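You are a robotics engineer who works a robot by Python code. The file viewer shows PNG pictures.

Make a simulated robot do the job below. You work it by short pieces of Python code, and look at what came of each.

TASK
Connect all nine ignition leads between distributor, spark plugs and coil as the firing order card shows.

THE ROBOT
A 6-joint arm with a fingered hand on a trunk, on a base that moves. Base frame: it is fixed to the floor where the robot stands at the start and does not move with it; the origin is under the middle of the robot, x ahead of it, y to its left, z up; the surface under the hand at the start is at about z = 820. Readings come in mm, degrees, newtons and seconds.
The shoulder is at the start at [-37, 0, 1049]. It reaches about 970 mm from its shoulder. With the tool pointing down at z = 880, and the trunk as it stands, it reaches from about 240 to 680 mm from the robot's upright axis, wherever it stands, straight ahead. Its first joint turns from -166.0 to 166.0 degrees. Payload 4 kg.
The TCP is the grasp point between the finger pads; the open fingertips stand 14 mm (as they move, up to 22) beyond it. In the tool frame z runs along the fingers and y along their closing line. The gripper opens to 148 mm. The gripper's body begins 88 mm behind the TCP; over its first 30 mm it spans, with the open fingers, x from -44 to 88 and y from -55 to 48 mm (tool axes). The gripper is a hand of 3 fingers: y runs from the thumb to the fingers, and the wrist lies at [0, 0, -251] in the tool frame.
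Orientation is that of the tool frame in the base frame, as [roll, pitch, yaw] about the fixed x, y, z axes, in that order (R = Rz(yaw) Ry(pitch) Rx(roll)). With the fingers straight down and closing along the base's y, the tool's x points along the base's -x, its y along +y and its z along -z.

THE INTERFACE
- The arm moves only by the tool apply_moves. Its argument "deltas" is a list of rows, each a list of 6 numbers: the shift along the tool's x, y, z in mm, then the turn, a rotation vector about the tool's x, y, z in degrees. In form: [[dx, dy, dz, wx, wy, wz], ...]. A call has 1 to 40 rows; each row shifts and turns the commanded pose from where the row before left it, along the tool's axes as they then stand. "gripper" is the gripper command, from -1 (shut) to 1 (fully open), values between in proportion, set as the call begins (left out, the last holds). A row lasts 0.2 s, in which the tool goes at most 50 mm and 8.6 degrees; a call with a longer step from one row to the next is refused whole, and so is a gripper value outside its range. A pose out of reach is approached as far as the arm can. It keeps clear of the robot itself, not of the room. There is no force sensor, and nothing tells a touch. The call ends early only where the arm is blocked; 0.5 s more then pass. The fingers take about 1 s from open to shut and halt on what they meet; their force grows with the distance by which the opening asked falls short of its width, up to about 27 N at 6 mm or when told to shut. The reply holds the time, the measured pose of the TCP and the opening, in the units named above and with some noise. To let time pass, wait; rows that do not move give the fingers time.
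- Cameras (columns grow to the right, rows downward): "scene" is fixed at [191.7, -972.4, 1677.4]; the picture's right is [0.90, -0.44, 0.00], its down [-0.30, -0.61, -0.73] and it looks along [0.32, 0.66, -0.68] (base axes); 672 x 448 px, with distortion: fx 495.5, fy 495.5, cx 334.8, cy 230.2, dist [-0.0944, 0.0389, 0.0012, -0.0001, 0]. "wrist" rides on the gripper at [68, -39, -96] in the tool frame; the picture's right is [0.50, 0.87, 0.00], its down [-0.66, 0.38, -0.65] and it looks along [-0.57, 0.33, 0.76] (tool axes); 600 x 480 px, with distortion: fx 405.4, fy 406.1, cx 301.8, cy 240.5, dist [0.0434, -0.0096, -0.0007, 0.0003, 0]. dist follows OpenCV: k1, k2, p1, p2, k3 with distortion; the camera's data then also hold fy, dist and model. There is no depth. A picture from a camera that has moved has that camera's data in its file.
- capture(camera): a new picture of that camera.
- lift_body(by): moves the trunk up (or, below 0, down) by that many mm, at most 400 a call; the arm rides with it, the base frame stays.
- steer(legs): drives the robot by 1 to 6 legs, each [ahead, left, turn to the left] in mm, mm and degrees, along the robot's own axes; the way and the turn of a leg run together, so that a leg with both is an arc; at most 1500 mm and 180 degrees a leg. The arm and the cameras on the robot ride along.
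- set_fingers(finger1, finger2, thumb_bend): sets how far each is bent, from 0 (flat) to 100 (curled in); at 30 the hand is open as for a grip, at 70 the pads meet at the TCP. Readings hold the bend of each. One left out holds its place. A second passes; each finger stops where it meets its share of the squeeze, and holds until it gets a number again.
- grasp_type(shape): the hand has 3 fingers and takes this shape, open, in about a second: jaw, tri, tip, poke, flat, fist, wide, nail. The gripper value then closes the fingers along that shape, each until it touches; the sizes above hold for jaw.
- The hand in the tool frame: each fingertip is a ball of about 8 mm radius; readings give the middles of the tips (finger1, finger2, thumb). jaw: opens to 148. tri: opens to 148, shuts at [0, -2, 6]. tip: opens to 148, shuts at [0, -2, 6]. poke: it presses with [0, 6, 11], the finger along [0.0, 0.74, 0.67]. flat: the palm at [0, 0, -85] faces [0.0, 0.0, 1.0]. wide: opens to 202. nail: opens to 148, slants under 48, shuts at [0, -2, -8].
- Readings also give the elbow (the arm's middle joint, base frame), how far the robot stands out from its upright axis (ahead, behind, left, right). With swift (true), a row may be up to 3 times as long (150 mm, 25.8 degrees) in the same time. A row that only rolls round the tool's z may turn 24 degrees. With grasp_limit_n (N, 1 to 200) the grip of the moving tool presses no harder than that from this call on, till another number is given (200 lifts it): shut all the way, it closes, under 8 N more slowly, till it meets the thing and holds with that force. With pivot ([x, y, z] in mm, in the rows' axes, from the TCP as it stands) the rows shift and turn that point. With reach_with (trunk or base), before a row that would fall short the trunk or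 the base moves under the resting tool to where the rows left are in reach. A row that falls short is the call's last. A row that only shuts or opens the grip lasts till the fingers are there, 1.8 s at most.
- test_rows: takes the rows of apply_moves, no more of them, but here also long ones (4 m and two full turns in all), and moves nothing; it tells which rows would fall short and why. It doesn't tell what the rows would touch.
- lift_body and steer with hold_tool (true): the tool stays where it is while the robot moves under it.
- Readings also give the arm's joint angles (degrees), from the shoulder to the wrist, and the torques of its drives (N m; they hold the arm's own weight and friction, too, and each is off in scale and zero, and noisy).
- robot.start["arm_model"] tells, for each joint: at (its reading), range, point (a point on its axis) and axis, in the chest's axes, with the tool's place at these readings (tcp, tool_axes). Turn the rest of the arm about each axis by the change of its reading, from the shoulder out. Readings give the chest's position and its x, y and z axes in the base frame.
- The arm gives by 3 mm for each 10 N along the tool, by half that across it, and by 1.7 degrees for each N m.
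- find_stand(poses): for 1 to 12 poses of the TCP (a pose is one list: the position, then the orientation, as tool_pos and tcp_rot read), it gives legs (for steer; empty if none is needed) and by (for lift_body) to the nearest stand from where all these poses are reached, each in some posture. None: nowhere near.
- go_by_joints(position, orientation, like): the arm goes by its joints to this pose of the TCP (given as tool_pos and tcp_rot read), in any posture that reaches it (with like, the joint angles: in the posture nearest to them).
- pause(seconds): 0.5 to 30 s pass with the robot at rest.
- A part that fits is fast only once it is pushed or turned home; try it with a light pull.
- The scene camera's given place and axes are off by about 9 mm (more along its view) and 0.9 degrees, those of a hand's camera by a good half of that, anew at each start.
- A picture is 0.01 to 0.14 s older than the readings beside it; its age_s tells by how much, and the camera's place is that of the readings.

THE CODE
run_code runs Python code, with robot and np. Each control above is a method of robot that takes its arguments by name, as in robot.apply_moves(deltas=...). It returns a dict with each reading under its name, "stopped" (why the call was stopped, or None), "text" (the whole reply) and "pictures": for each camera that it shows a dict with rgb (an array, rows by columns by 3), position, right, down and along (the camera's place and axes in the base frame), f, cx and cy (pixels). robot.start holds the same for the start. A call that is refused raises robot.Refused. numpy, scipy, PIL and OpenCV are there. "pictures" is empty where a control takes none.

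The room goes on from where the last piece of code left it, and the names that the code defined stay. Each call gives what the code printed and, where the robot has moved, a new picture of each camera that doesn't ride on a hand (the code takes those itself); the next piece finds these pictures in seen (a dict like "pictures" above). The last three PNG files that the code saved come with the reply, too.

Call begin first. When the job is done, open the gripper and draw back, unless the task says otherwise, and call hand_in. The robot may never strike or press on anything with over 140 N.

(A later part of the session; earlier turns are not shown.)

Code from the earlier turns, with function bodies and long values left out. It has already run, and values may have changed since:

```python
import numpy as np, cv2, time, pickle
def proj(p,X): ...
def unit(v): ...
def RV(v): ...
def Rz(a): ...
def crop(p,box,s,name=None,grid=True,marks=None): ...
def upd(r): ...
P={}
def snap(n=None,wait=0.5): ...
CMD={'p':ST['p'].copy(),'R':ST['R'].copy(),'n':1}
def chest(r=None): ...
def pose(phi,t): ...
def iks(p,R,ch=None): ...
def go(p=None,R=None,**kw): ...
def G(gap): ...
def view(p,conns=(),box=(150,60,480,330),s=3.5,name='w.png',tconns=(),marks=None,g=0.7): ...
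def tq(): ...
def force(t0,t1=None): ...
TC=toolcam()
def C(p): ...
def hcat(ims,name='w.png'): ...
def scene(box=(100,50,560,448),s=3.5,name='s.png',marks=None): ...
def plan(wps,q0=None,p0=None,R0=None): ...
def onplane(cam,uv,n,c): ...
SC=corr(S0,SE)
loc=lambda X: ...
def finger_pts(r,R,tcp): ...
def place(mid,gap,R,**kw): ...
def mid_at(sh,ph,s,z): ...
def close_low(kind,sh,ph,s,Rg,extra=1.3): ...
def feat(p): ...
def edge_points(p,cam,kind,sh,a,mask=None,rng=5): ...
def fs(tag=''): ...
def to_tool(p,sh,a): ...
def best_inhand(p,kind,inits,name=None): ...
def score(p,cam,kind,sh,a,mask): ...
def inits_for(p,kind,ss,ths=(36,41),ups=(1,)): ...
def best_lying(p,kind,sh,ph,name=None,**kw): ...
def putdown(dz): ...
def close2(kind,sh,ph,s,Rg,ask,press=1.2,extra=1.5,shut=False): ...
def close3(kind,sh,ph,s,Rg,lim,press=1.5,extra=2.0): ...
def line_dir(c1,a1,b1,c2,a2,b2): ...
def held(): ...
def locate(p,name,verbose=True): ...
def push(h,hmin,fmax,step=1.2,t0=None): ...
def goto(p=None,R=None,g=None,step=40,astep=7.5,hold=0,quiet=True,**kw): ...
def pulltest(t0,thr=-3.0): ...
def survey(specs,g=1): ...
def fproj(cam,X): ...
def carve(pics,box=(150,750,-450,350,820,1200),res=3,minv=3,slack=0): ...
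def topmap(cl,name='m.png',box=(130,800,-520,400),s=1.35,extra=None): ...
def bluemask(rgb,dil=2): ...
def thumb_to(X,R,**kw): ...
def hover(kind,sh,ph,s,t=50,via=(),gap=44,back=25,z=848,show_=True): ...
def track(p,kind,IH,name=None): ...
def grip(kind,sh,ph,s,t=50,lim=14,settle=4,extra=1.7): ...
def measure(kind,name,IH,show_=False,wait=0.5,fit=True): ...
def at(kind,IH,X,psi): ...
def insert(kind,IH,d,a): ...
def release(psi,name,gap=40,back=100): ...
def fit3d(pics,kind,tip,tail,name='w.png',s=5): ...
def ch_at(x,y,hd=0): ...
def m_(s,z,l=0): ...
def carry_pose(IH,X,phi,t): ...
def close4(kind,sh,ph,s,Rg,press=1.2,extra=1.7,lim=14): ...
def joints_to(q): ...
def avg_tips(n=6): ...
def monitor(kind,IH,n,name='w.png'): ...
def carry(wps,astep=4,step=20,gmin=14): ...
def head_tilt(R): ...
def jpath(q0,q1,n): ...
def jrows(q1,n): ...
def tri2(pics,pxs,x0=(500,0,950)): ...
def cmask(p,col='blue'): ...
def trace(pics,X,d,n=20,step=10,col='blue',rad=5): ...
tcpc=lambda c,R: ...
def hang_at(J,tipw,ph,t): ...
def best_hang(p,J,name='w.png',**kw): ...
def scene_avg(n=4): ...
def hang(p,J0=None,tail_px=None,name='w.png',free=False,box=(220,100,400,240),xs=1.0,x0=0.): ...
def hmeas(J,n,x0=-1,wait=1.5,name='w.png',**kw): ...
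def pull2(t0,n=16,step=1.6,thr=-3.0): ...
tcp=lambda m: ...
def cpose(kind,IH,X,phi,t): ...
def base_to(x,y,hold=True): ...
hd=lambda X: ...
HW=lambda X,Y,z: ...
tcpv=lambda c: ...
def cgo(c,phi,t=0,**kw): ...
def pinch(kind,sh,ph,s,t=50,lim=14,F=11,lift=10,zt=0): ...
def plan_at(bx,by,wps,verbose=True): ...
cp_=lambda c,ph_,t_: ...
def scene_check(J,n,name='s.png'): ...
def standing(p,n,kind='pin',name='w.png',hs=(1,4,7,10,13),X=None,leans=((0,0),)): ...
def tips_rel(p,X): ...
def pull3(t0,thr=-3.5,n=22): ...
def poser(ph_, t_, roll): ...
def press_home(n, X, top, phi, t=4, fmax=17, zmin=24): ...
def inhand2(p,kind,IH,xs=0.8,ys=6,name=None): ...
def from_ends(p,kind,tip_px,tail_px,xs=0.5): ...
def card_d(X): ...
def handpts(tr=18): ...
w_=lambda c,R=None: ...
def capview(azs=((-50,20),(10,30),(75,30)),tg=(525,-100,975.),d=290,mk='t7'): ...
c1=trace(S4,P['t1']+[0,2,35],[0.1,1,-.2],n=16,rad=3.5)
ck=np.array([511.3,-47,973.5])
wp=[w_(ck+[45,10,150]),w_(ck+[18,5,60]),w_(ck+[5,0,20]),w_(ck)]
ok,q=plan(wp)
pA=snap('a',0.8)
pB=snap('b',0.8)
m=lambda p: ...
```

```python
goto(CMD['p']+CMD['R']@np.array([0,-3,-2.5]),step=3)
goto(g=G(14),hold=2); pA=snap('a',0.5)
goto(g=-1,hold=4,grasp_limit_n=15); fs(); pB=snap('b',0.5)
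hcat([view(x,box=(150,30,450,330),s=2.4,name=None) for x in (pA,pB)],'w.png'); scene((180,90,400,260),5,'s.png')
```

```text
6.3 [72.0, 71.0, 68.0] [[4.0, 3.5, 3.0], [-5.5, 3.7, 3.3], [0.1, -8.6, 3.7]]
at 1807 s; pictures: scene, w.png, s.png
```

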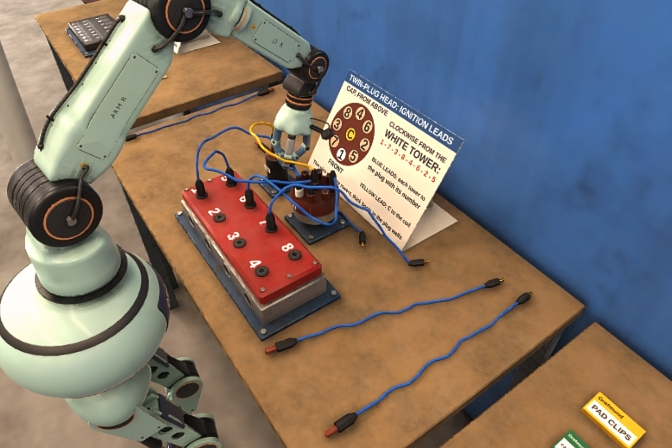

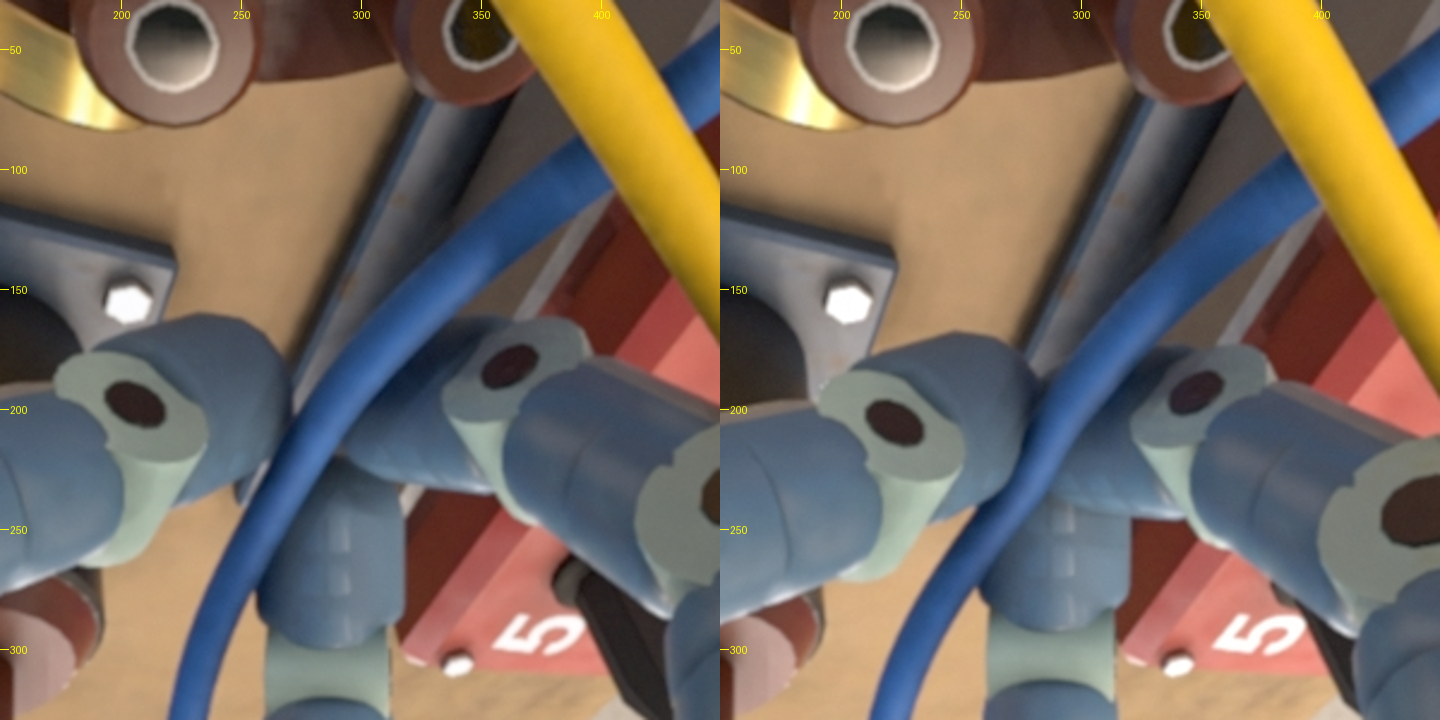

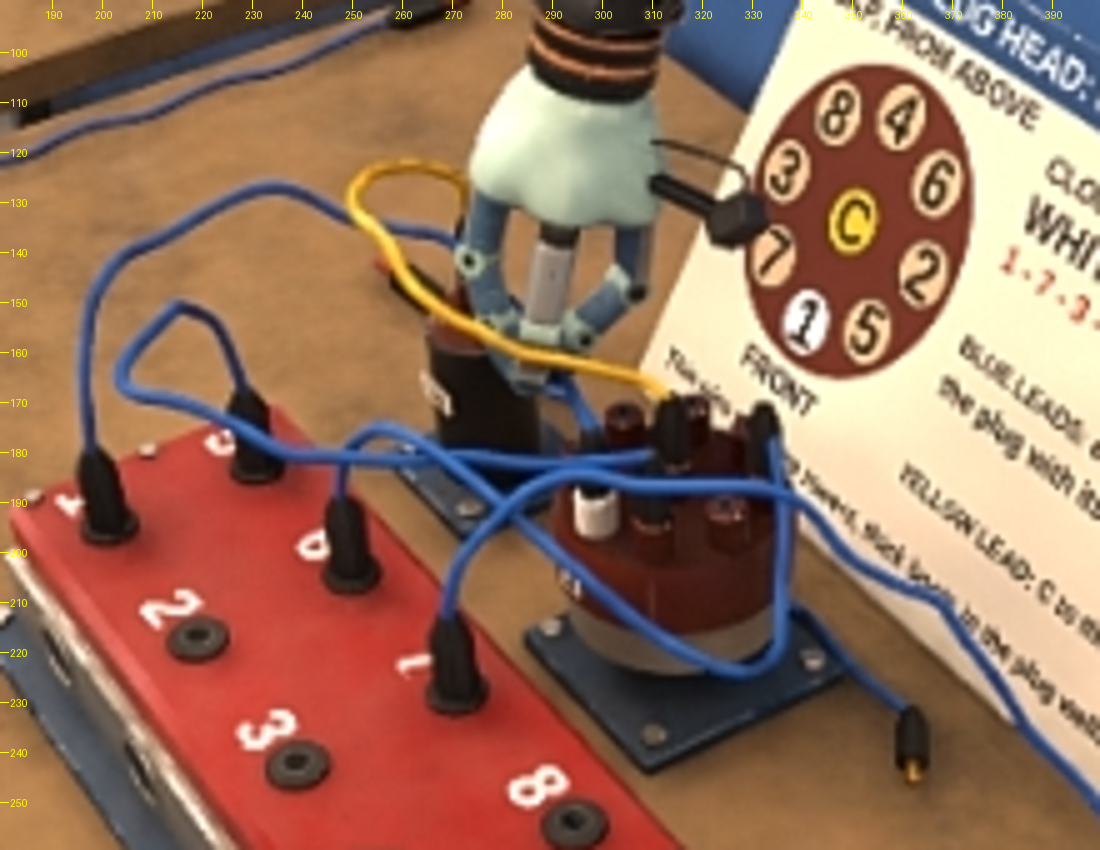

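```python
goto(g=-1,hold=2,grasp_limit_n=24); pk0=CMD['p'].copy(); Rk0=CMD['R'].copy(); J1=P['t1']+[0,0,35]; out=[]
goto(CMD['p']+[-1,0,0]); t0=tq()
for k in range(1,7):
    a_=5.5*k; pk=J1+Rz(a_)@(pk0-J1)*(1-0.008*k); goto(pk,Rz(-3.5*k)@Rk0,step=5,astep=2); F=force(t0); out.append(F.round(1))
    if np.linalg.norm(F)>6: break
print(out,CMD['p']); fs(); pB=snap('b',0.5); view(pB,box=(100,0,550,400),s=2,name='w.png'); scene((180,90,400,260),5,'s.png')
```

```text
[array([0.2, 1. , 0.8]), array([0.3, 1.9, 0.4]), array([0.5, 1.9, 1.2]), array([0.5, 1.3, 2.6]), array([1.6, 0.8, 2.7]), array([2.8, 0.5, 1.8])] [466.27 -62.83 979.76]
 6.0 [72.0, 72.0, 68.0] [[4.0, 3.5, 3.0], [-4.1, 3.3, 2.9], [0.1, -8.6, 3.7]]
at 1813 s; pictures: scene, w.png, s.png
```

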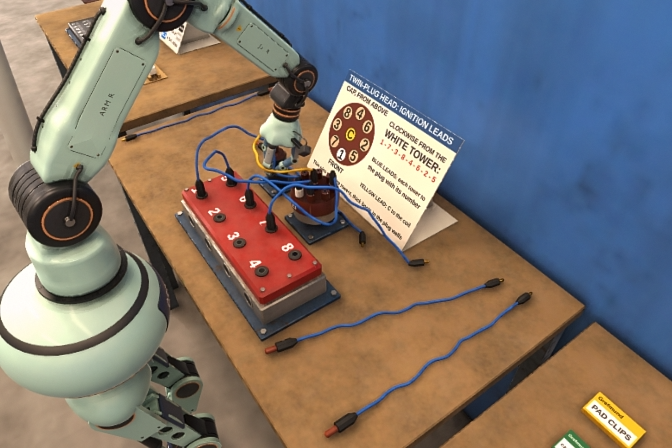

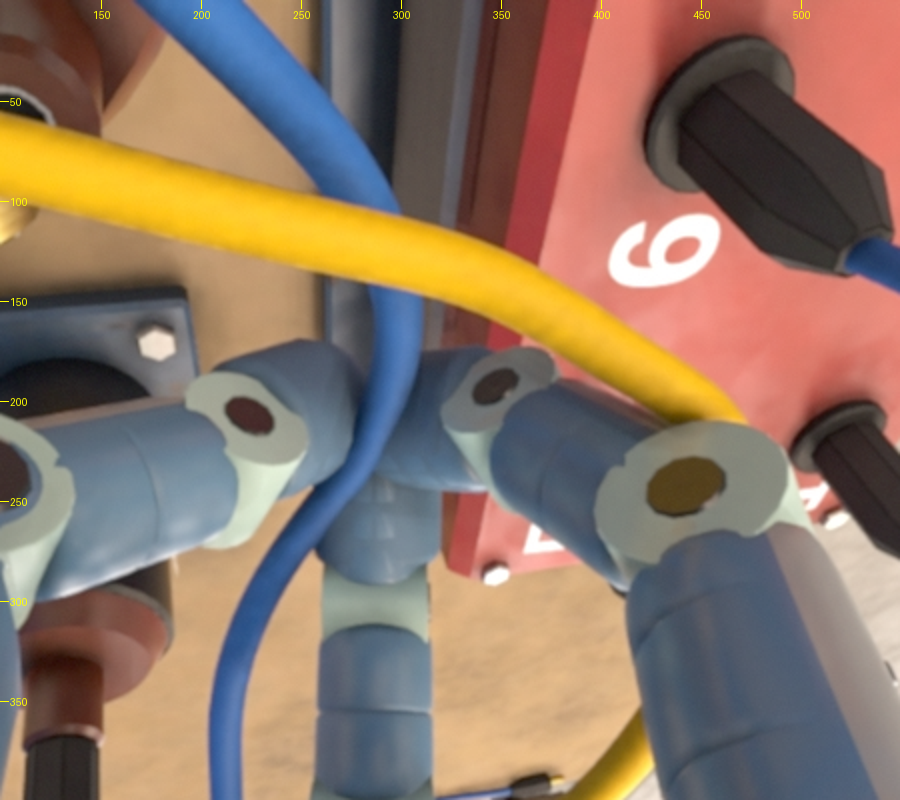

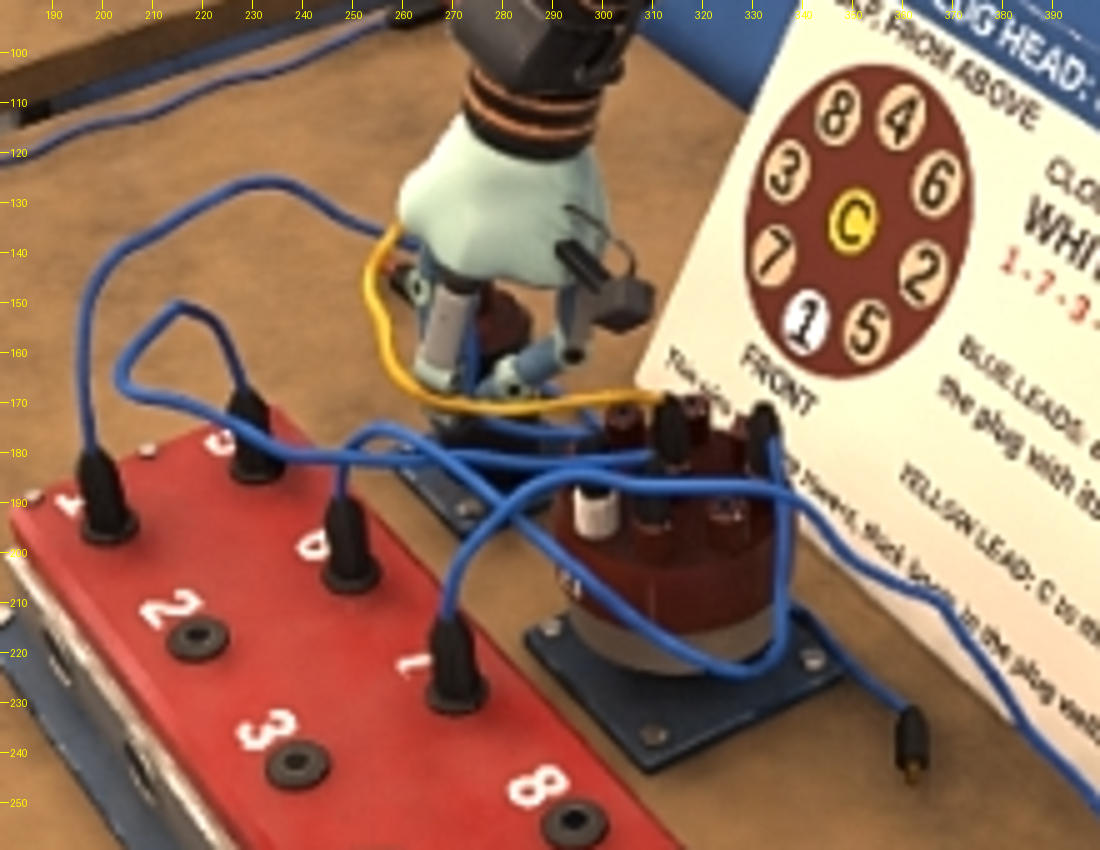

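```python
goto(CMD['p']+[8,4,0],g=G(34),hold=2,grasp_limit_n=200); goto(CMD['p']+[15,8,25],step=6); goto(CMD['p']+[50,15,70],step=12); goto(CMD['p']+[20,0,70],step=20)
S4=capview(((-40,5),(0,42),(30,15)),tg=(510,-65,978),d=300)
c1=trace(S4,P['t1']+[0,2,35],[-0.1,1,-.2],n=12,rad=3.5); print((c1-P['t7']).round(1))
cy=trace(S4,P['tC']+[0,2,36],[-0.5,0.6,0.4],n=12,col='yellow'); print((cy-P['t7']).round(0))
```

```text
[[ -7.6 -30.6  35. ]
 [ -7.2 -20.8  32.4]
 [ -5.8 -11.2  29.4]
 [ -5.1  -1.6  26.8]
 [ -5.4   9.1  27.6]
 [ -4.1  18.8  23.8]
 [ -4.6  29.   23. ]
 [ -5.6  39.   22.1]
 [ -6.1  48.9  21. ]
 [ -7.4  59.   21.9]
 [ -7.4  69.1  23. ]
 [ -8.4  78.8  26.7]
 [-10.1  88.3  29.7]]
[[ 35. -24.  36.]
 [ 29. -16.  39.]
 [ 22. -11.  45.]
 [ 14.  -8.  50.]
 [  5.  -5.  55.]
 [ -3.  -2.  59.]
 [-12.   1.  63.]
 [-20.   4.  69.]
 [-26.   4.  78.]
 [-36.  11.  81.]
 [-43.  16.  86.]
 [-50.  22.  90.]
 [-55.  32.  94.]]
at 1830 s; pictures: scene, w.png
```

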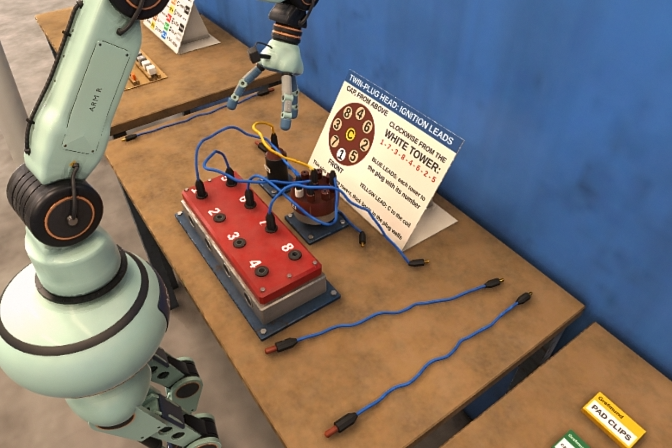

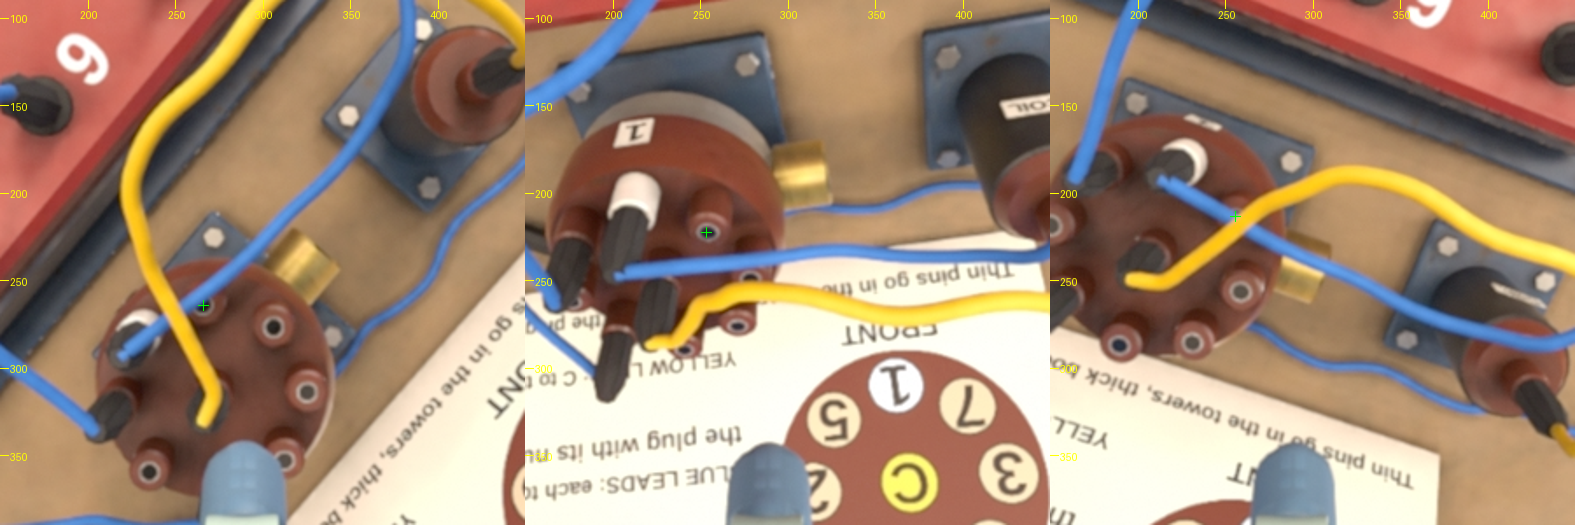

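```python
Rp=pose(-2,-15); ck=P['t7']+np.array([-5.6,39,22.1]); 
wk=lambda v:(ck-Rp@np.array(v,float),Rp)
wp=[wk([0,-6,0])[0]+[45,10,150],wk([0,-6,0])[0]+[18,5,60],wk([0,-6,22])[0],wk([0,-6,2.5])[0],wk([0,-1,2.5])[0]]
ok,q=plan([(x,Rp) for x in wp])
if ok:
    go(wp[0],Rp,g=G(33),astep=6,step=25,grasp_limit_n=200); go(wp[1],step=15); go(wp[2],step=8); go(wp[3],step=4); go(wp[4],step=3); pA=snap('a',0.5); fs()
    upd(robot.set_fingers(finger1=62,finger2=62,thumb_bend=70)); fs(); pB=snap('b',0.3)
    hcat([view(x,box=(150,30,450,330),s=2.4,name=None) for x in (pA,pB)],'w.png')
```

```text
path: margin 11 jump 5 min|q5| 86 end [ -17.   33.    0.   69.    4.   87. -161.]
path: margin 10 jump 6 min|q5| 72 end [ -17.   34.    0.   84.    4.   72. -162.]
path: margin 9 jump 3 min|q5| 66 end [ -17.   35.    0.   89.    4.   66. -163.]
path: margin 9 jump 1 min|q5| 63 end [ -17.   36.    0.   91.    4.   63. -163.]
path: margin 9 jump 1 min|q5| 63 end [ -17.   37.    0.   90.    4.   63. -163.]
 31.9 [62.0, 61.0, 62.0] [[21.0, 12.1, 4.7], [-20.7, 11.1, 5.5], [-0.7, -24.5, 6.8]]
 13.5 [62.0, 62.0, 70.0] [[20.8, 11.0, 5.8], [-20.3, 12.7, 6.6], [-0.1, -9.3, 6.9]]
Traceback (most recent call last):
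  File "code254", line 7, in <module>
    upd(robot.set_fingers(finger1=62,finger2=62,thumb_bend=70)); fs(); pB=snap('b',0.3)
                                                                          ~~~~^^^^^^^^^
  File "code6", line 13, in snap
    upd(robot.pause(seconds=wait)); p=grab()
        ~~~~~~~~~~~^^^^^^^^^^^^^^
Refused: 0.3 is not a number from 0.5 to 30
at 1841 s; pictures: scene
```

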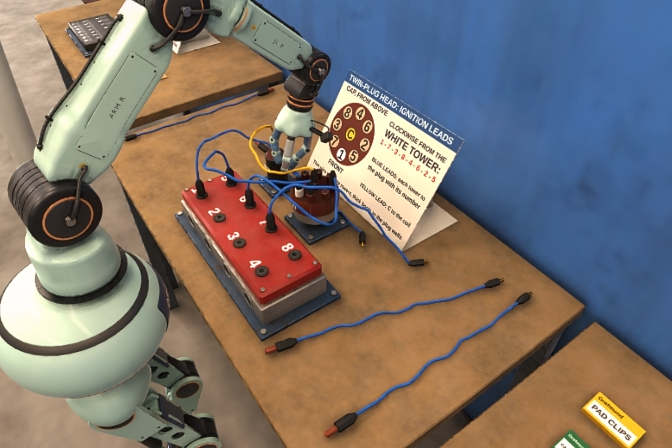

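```python
pB=snap('b',0.5)
upd(robot.set_fingers(thumb_bend=76)); fs(); pC=snap('b',0.5)
hcat([view(x,box=(180,80,420,330),s=2.1,name=None) for x in (pA,pB,pC)],'w.png')
```

```text
9.0 [62.0, 61.0, 74.0] [[19.8, 12.5, 7.0], [-19.8, 12.8, 6.4], [-0.6, 0.0, 3.2]]
at 1843 s; pictures: scene, w.png
```

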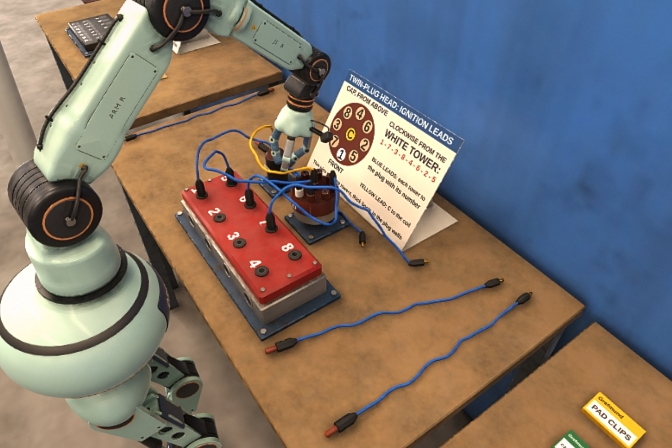

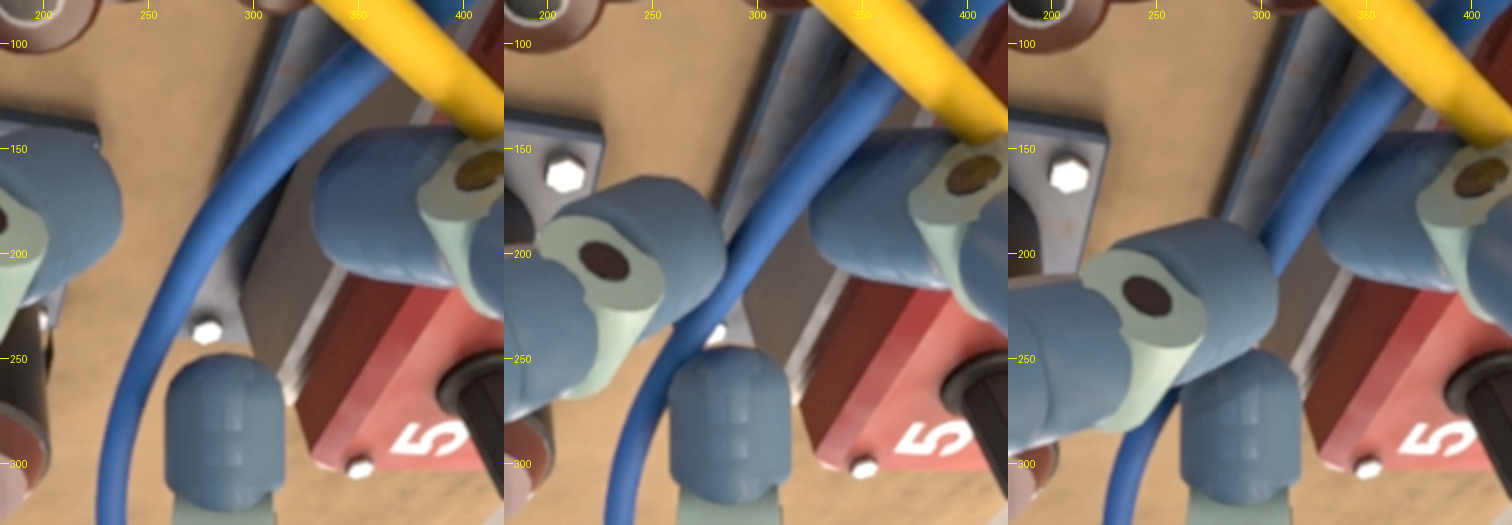

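```python
upd(robot.set_fingers(thumb_bend=61)); 
goto(CMD['p']+CMD['R']@np.array([0,4,0]),step=3); goto(CMD['p']+CMD['R']@np.array([0,0,6]),step=3); goto(CMD['p']+CMD['R']@np.array([0,-4,0]),step=3); pA=snap('a',0.5); fs()
upd(robot.set_fingers(thumb_bend=73)); fs(); pB=snap('b',0.5)
upd(robot.set_fingers(thumb_bend=80)); fs(); pC=snap('b',0.5)
hcat([view(x,box=(180,80,420,330),s=2.1,name=None) for x in (pA,pB,pC)],'w.png')
```

```text
26.4 [62.0, 62.0, 61.0] [[20.9, 11.2, 5.6], [-19.9, 11.3, 5.5], [-0.5, -25.0, 6.9]]
 11.0 [62.0, 62.0, 71.0] [[20.9, 11.2, 5.6], [-19.9, 11.3, 5.5], [-0.5, -4.9, 4.6]]
 10.8 [62.0, 62.0, 84.0] [[20.9, 11.2, 5.6], [-19.9, 11.3, 5.5], [-0.3, 10.3, -9.7]]
at 1850 s; pictures: scene, w.png
```

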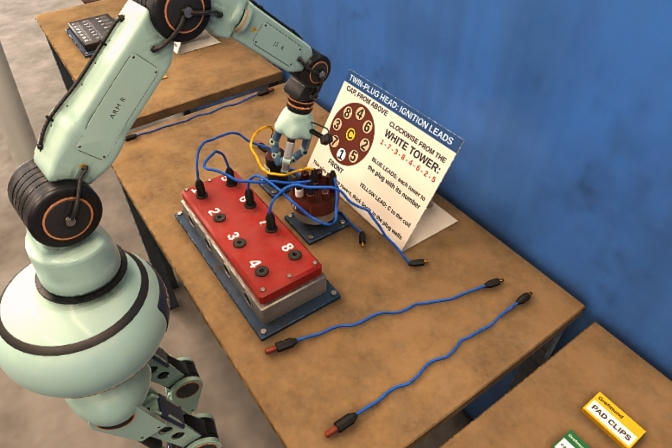

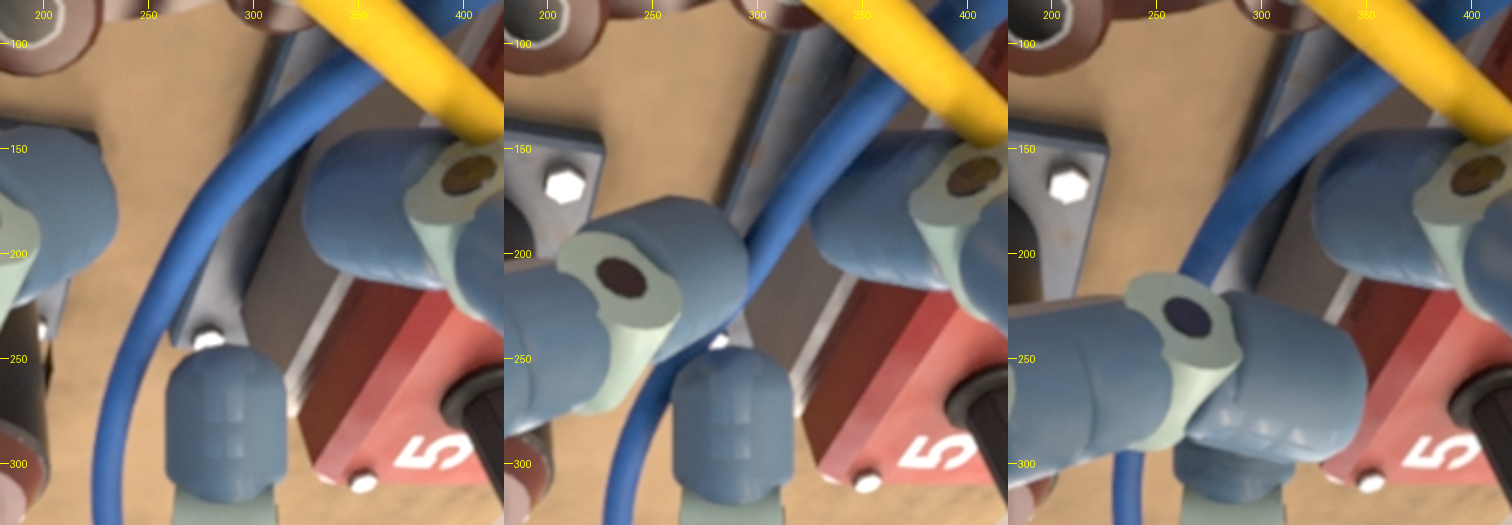

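```python
goto(CMD['p']+CMD['R']@np.array([0,3,-10]),step=3); upd(robot.set_fingers(thumb_bend=61)); 
goto(CMD['p']+CMD['R']@np.array([0,0,17]),step=3); goto(CMD['p']+CMD['R']@np.array([0,-3,0]),step=3); pA=snap('a',0.5); fs(); print(CMD['p'])
upd(robot.set_fingers(thumb_bend=71)); fs(); pB=snap('b',0.5)
upd(robot.set_fingers(thumb_bend=75)); fs(); pC=snap('b',0.5)
hcat([view(x,box=(180,80,420,330),s=2.1,name=None) for x in (pA,pB,pC)],'w.png')
```

```text
25.8 [62.0, 62.0, 61.0] [[19.4, 11.5, 6.1], [-19.9, 11.3, 5.5], [0.5, -24.0, 6.0]]
[505.26 -55.01 969.35]
 11.9 [62.0, 62.0, 70.0] [[19.4, 11.5, 6.1], [-19.9, 11.3, 5.5], [-0.1, -7.5, 6.3]]
 7.8 [62.0, 62.0, 75.0] [[19.4, 11.5, 6.1], [-19.9, 11.3, 5.5], [-0.1, 1.7, 1.7]]
at 1857 s; pictures: scene, w.png
```

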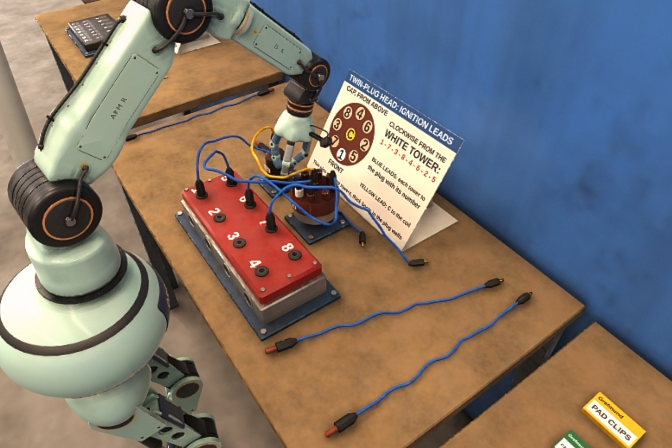

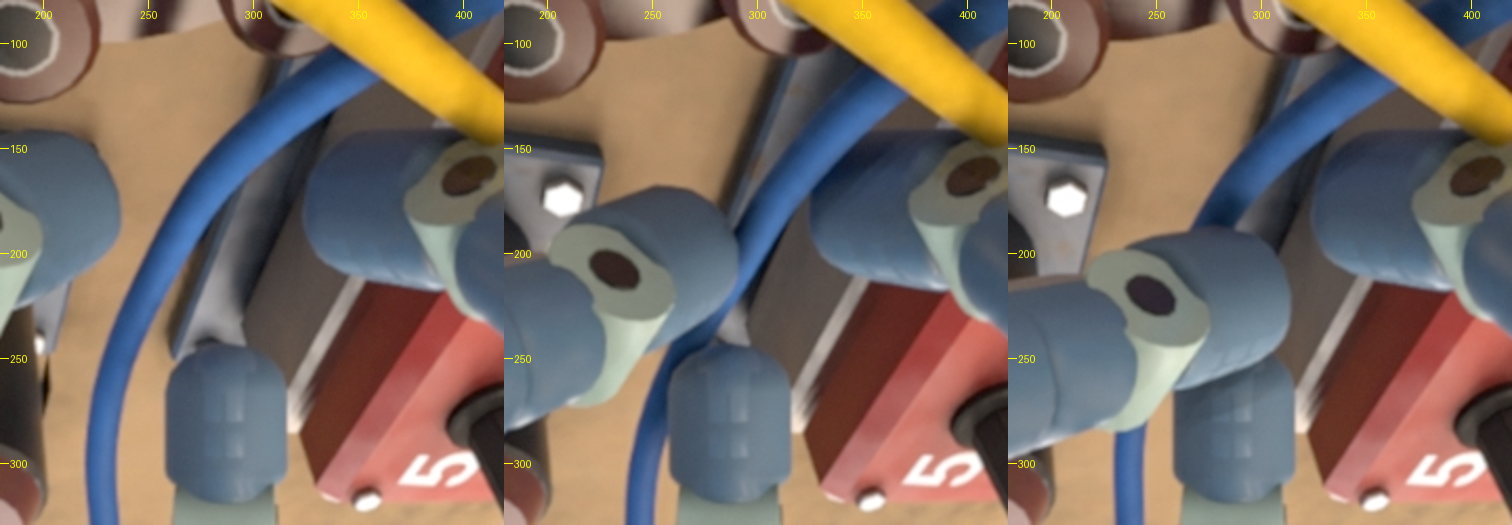

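```python
ps=scene_avg(); Ia=crop(ps,(240,115,340,205),7,None,marks=[tuple(proj(SC,x)) for x in c1])
goto(CMD['p']+CMD['R']@np.array([0,3,-12]),step=3); goto(g=G(34),hold=2,grasp_limit_n=200); goto(CMD['p']+[10,5,25],step=6); goto(CMD['p']+[35,10,65],step=12); goto(CMD['p']+[10,0,70],step=20)
S4=capview(((-40,5),(0,42),(30,15)),tg=(510,-65,978),d=300)
c1=trace(S4,P['t1']+[0,2,35],[-0.1,1,-.2],n=14,rad=3.5); print((c1-P['t7']).round(1))
cy=trace(S4,P['tC']+[0,2,36],[-0.5,0.6,0.4],n=20,col='yellow'); print((cy-P['t7']).round(0))
ps=scene_avg(); Ib=crop(ps,(240,115,340,205),7,None,marks=[tuple(proj(SC,x)) for x in c1]); hcat([Ia,Ib],'s.png')
```

```text
[[ -7.6 -30.6  35. ]
 [ -6.9 -21.1  30.4]
 [ -7.1 -11.1  28.9]
 [ -5.2  -1.5  25.9]
 [ -4.6   8.4  24.2]
 [ -4.3  18.1  21.7]
 [ -5.1  28.4  21.5]
 [ -4.9  38.2  19.3]
 [ -5.9  48.2  18.2]
 [ -6.9  58.3  18.4]
 [ -7.4  68.4  20.5]
 [ -7.9  78.2  23. ]
 [ -9.8  87.7  26. ]
 [-12.1  97.1  28.7]
 [-15.3 105.9  32.4]]
[[ 35. -24.  36.]
 [ 29. -16.  39.]
 [ 22. -11.  44.]
 [ 13.  -8.  50.]
 [  5.  -5.  54.]
 [ -4.  -2.  59.]
 [-12.   1.  64.]
 [-20.   3.  69.]
 [-28.   5.  76.]
 [-36.  12.  79.]
 [-44.  16.  84.]
 [-50.  23.  89.]
 [-55.  32.  93.]
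 [-57.  41.  97.]
 [-56.  52. 100.]
 [-56.  61. 104.]
 [-58.  71. 105.]
 [-60.  82. 104.]
 [-61.  92. 103.]
 [-60. 102. 102.]
 [-57. 112. 100.]]
at 1876 s; pictures: scene, w.png, s.png
```

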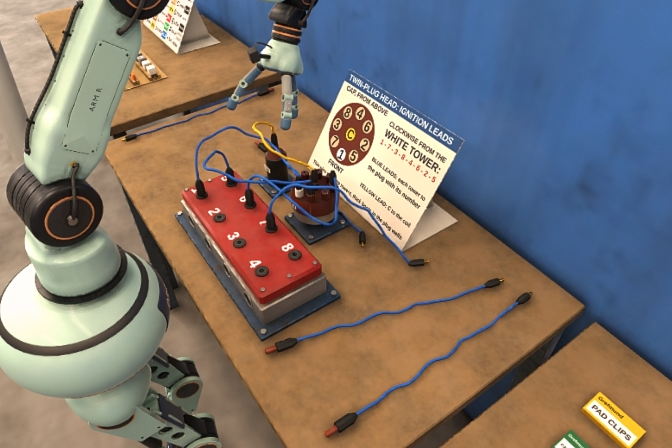

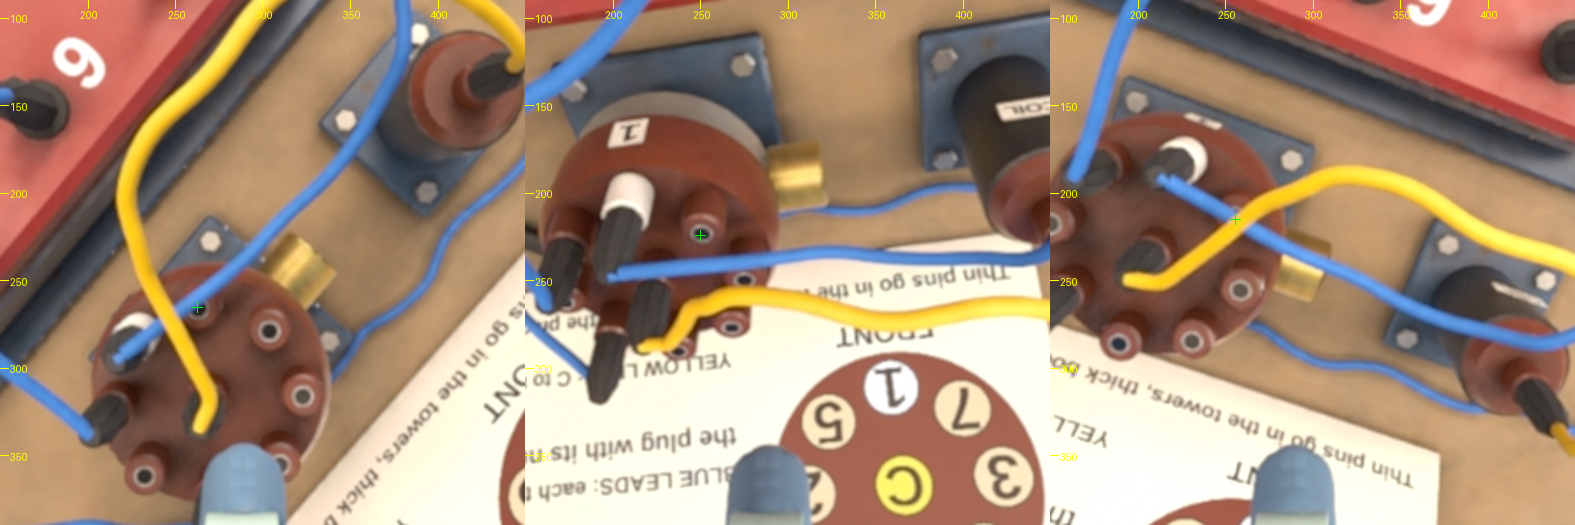

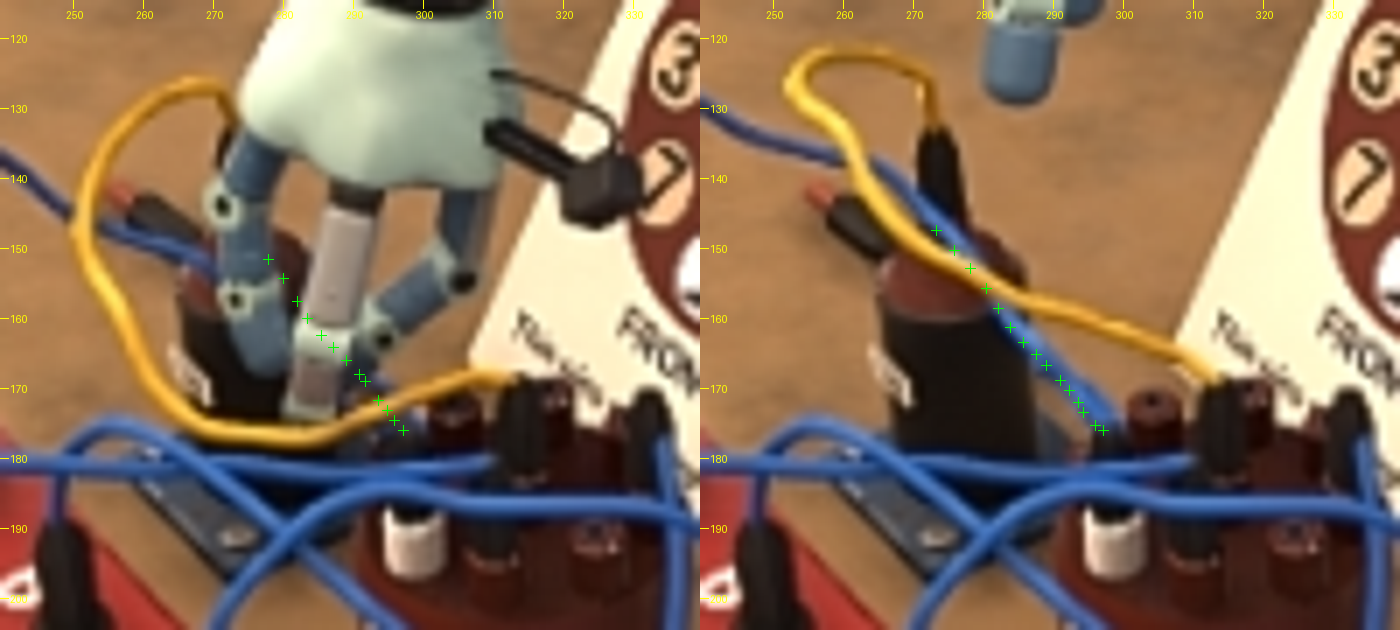

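```python
def hclear(p_,R_,pts,tr=24,rc=2.8):
    H=handpts(tr); return min(np.linalg.norm(np.array(pts)-(p_+R_@x),axis=1).min()-r-rc for x,r in H)
towers=[P[k]+[0,0,-z] for k in ('t7','t3','t8') for z in (8,18)]
for i in (7,8,9):
  for ph_,t_ in [(0,-15),(0,-30),(0,-40),(-15,-30),(-15,-40)]:
    R_=pose(ph_,t_); p_=c1[i]-R_@np.array([0,-1,1.]); q,e=iks(p_,R_,chest())
    print(i,ph_,t_,'yellow %.0f'%hclear(p_,R_,cy),'towers %.0f'%hclear(p_,R_,towers,rc=10),'card %.0f'%min(card_d(p_+R_@x)-r for x,r in handpts(24)),'e %.1f'%e,q.round())
```

```text
7 0 -15 yellow 2 towers 9 card 137 e 0.0 [ -17.   37.    0.   90.    3.   63. -165.]
7 0 -30 yellow -4 towers 5 card 123 e 0.0 [ -15.   47.    0.   74.    7.   83. -167.]
7 0 -40 yellow -7 towers 3 card 103 e 0.0 [ -14.   55.    0.   63.    8.   97. -167.]
7 -15 -30 yellow -2 towers -0 card 128 e 0.0 [ -13.   46.    0.   78.   13.   79. -158.]
7 -15 -40 yellow -3 towers -5 card 113 e 0.1 [ -11.   53.    0.   68.   16.   92. -159.]
8 0 -15 yellow -4 towers 17 card 136 e 0.0 [ -18.   38.    0.   90.    4.   63. -164.]
8 0 -30 yellow -11 towers 14 card 122 e 0.0 [ -16.   48.    0.   74.    7.   83. -166.]
8 0 -40 yellow -6 towers 12 card 102 e 0.0 [ -15.   55.    0.   62.    9.   97. -166.]
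8 -15 -30 yellow -7 towers 6 card 127 e 0.0 [ -13.   46.    0.   78.   13.   79. -157.]
8 -15 -40 yellow -8 towers 3 card 112 e 0.1 [ -12.   53.    0.   68.   16.   92. -158.]
9 0 -15 yellow -7 towers 26 card 135 e 0.0 [ -19.   38.    0.   89.    4.   63. -163.]
9 0 -30 yellow -4 towers 23 card 122 e 0.0 [ -17.   48.    0.   73.    7.   83. -165.]
9 0 -40 yellow -1 towers 22 card 102 e 0.1 [ -16.   56.    0.   62.    9.   97. -166.]
9 -15 -30 yellow -8 towers 14 card 126 e 0.0 [ -14.   46.    0.   77.   13.   79. -156.]
9 -15 -40 yellow -5 towers 12 card 112 e 0.1 [ -13.   53.    0.   67.   17.   92. -157.]
at 1876 s; pictures: none, as the robot has not moved
```

```python
coilp=[P['coil']+[0,0,z] for z in (0,15,30)]; print(P['coil'])
for i in (9,10,11):
  for ph_,t_ in [(5,-25),(5,-35),(5,-45)]:
    R_=pose(ph_,t_); p_=c1[i]-R_@np.array([0,-1,1.]); q,e=iks(p_,R_,chest())
    print(i,ph_,t_,'yellow %.0f'%hclear(p_,R_,cy),'coil %.0f'%hclear(p_,R_,coilp,rc=12),'card %.0f'%min(card_d(p_+R_@x)-r for x,r in handpts(24)),'e %.1f'%e,q.round(),(R_.T@(c1[i+2]-c1[i-2])).round(1))
```

```text
[519.64  66.69 957.08]
9 5 -25 yellow -4 coil 48 card 125 e 0.0 [ -19.   45.    0.   78.    5.   77. -168.] [-40.    1.   -3.5]
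9 5 -35 yellow -1 coil 46 card 117 e 0.0 [ -18.   52.    0.   67.    6.   91. -169.] [-40.    1.6  -3.3]
9 5 -45 yellow 3 coil 43 card 79 e 0.0 [ -17.   61.    0.   54.    8.  105. -168.] [-40.    2.2  -3. ]
10 5 -25 yellow 3 coil 41 card 125 e 0.0 [ -20.   45.    0.   77.    5.   78. -167.] [-39.6   3.7  -6.9]
10 5 -35 yellow 8 coil 39 card 117 e 0.0 [ -19.   53.    0.   66.    7.   92. -168.] [-39.6   4.8  -6.1]
10 5 -45 yellow 12 coil 36 card 79 e 0.1 [ -18.   61.    0.   53.    8.  106. -168.] [-39.6   5.8  -5.2]
11 5 -25 yellow 12 coil 35 card 125 e 0.0 [ -20.   45.    0.   76.    5.   78. -166.] [-39.1   6.   -8.5]
11 5 -35 yellow 17 coil 33 card 117 e 0.0 [ -19.   53.    0.   65.    7.   92. -167.] [-39.1   7.4  -7.3]
11 5 -45 yellow 21 coil 30 card 80 e 0.1 [ -19.   62.    0.   52.    9.  106. -167.] [-39.1   8.6  -5.9]
at 1876 s; pictures: none, as the robot has not moved
```

```python
base_to(62,-270,hold=True)
R0_=pose(5,-33); xax=-unit(c1[12]-c1[8]); Rp=RV(np.degrees(np.cross(R0_[:,0],xax)))@R0_; ck=c1[10].copy()
wk=lambda v:ck-Rp@np.array(v,float)
wp=[wk([0,-6,0])+[80,10,150],wk([0,-6,70]),wk([0,-6,22]),wk([0,-6,0.5]),wk([0,-1,0.5])]
ok,q=plan([(x,Rp) for x in wp]); print([round(hclear(x,Rp,cy)) for x in wp])
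if ok:
    go(wp[0],Rp,g=G(33),astep=6,step=25,grasp_limit_n=200); go(wp[1],step=15); go(wp[2],step=8); go(wp[3],step=4); go(wp[4],step=3); pA=snap('a',0.5); fs()
    upd(robot.set_fingers(finger1=62,finger2=62,thumb_bend=71)); fs(); pB=snap('b',0.5)
    upd(robot.set_fingers(thumb_bend=75)); fs(); pC=snap('b',0.5)
    hcat([view(x,box=(180,80,420,330),s=2.1,name=None) for x in (pA,pB,pC)],'w.png')
```

```text
base [60.3, -271.5, 0.0] None gap 147.2
path: margin -999 jump 21 min|q5| 93 end [ -19.   69.    0.    6.   20.  130. -161.]
path: margin -999 jump 15 min|q5| 136 end [ -19.   98.    0.  -10.   28.  147. -150.]
path: margin -999 jump 5 min|q5| 149 end [ -20.  107.    0.  -10.   33.  151. -143.]
path: margin -999 jump 2 min|q5| 152 end [ -20.  111.    0.  -10.   35.  152. -140.]
path: margin -999 jump 1 min|q5| 151 end [ -20.  110.    0.  -10.   34.  151. -142.]
[119, 33, 5, -5, -3]
at 1878 s; pictures: scene
```

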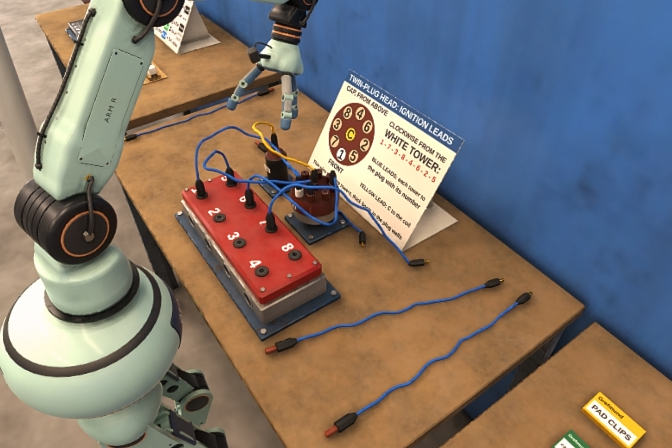

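```python
base_to(55,-219,hold=True)
Rp=pose(5,-33); ck=(c1[10]+c1[11])/2
wp=[(wk([0,-6,0])+[45,10,150],pose(0,-10)),(wk([0,-6,70]),Rp),(wk([0,-6,22]),Rp),(wk([0,-6,0.5]),Rp),(wk([0,-1,0.5]),Rp)]
ok,q=plan(wp); print([round(hclear(*x,cy)) for x in wp])
if ok:
    go(*wp[0],g=G(33),astep=6,step=25,grasp_limit_n=200); go(*wp[1],step=15,astep=4); go(*wp[2],step=8); go(*wp[3],step=4); go(*wp[4],step=3); pA=snap('a',0.5); fs()
    upd(robot.set_fingers(finger1=62,finger2=62,thumb_bend=71)); fs(); pB=snap('b',0.5)
    upd(robot.set_fingers(thumb_bend=75)); fs(); pC=snap('b',0.5)
    hcat([view(x,box=(180,80,420,330),s=2.1,name=None) for x in (pA,pB,pC)],'w.png')
```

```text
base [53.5, -221.2, -0.2] None gap 147.2
path: margin 13 jump 5 min|q5| 81 end [ -22.   30.    0.   74.    2.   81. -159.]
path: margin 6 jump 6 min|q5| 86 end [ -19.   52.    0.   56.    6.  100. -166.]
path: margin 5 jump 6 min|q5| 91 end [ -19.   50.    0.   67.    7.   91. -167.]
path: margin 5 jump 2 min|q5| 88 end [ -20.   49.    0.   71.    7.   88. -167.]
path: margin 5 jump 1 min|q5| 88 end [ -20.   50.    0.   70.    7.   88. -167.]
[89, 49, 20, 10, 12]
 32.8 [61.0, 61.0, 61.0] [[20.8, 11.9, 6.1], [-21.0, 12.6, 6.3], [-0.7, -25.2, 6.0]]
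 11.9 [62.0, 62.0, 70.0] [[20.0, 10.5, 6.2], [-19.4, 10.7, 5.7], [1.0, -7.1, 4.9]]
 9.1 [62.0, 62.0, 72.0] [[20.0, 10.5, 6.2], [-20.4, 12.2, 5.8], [0.7, -1.8, 1.0]]
at 1892 s; pictures: scene, w.png
```

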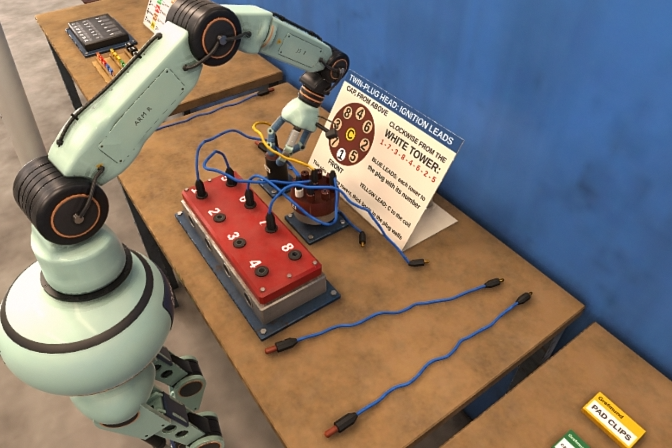

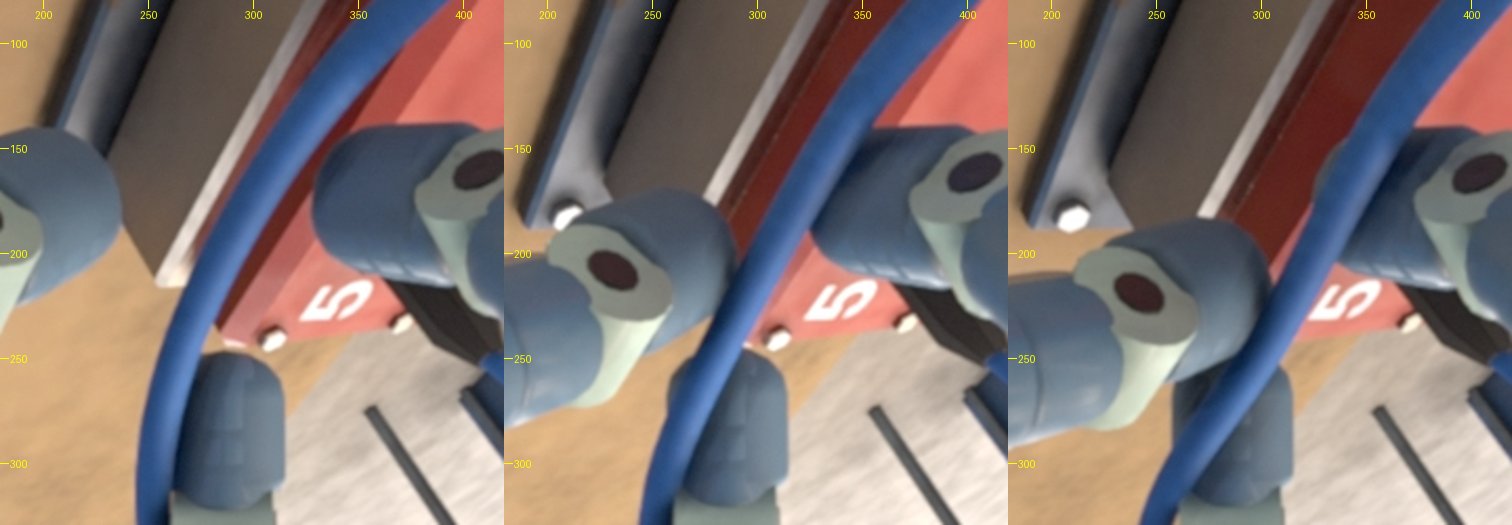

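```python
upd(robot.set_fingers(thumb_bend=62)); goto(CMD['p']+CMD['R']@np.array([0,0,-3.5]),step=3); pA=snap('a',0.5)
upd(robot.set_fingers(thumb_bend=72)); fs(); pB=snap('b',0.5)
upd(robot.set_fingers(thumb_bend=76)); fs(); pC=snap('b',0.5)
hcat([view(x,box=(180,80,420,330),s=2.1,name=None) for x in (pA,pB,pC)],'w.png')
```

```text
11.8 [62.0, 62.0, 70.0] [[20.0, 10.5, 6.2], [-20.1, 10.9, 5.8], [-0.2, -5.3, 4.5]]
 9.3 [62.0, 62.0, 74.0] [[19.5, 12.9, 5.8], [-20.0, 12.8, 6.0], [0.2, -0.9, 1.6]]
at 1897 s; pictures: scene, w.png
```

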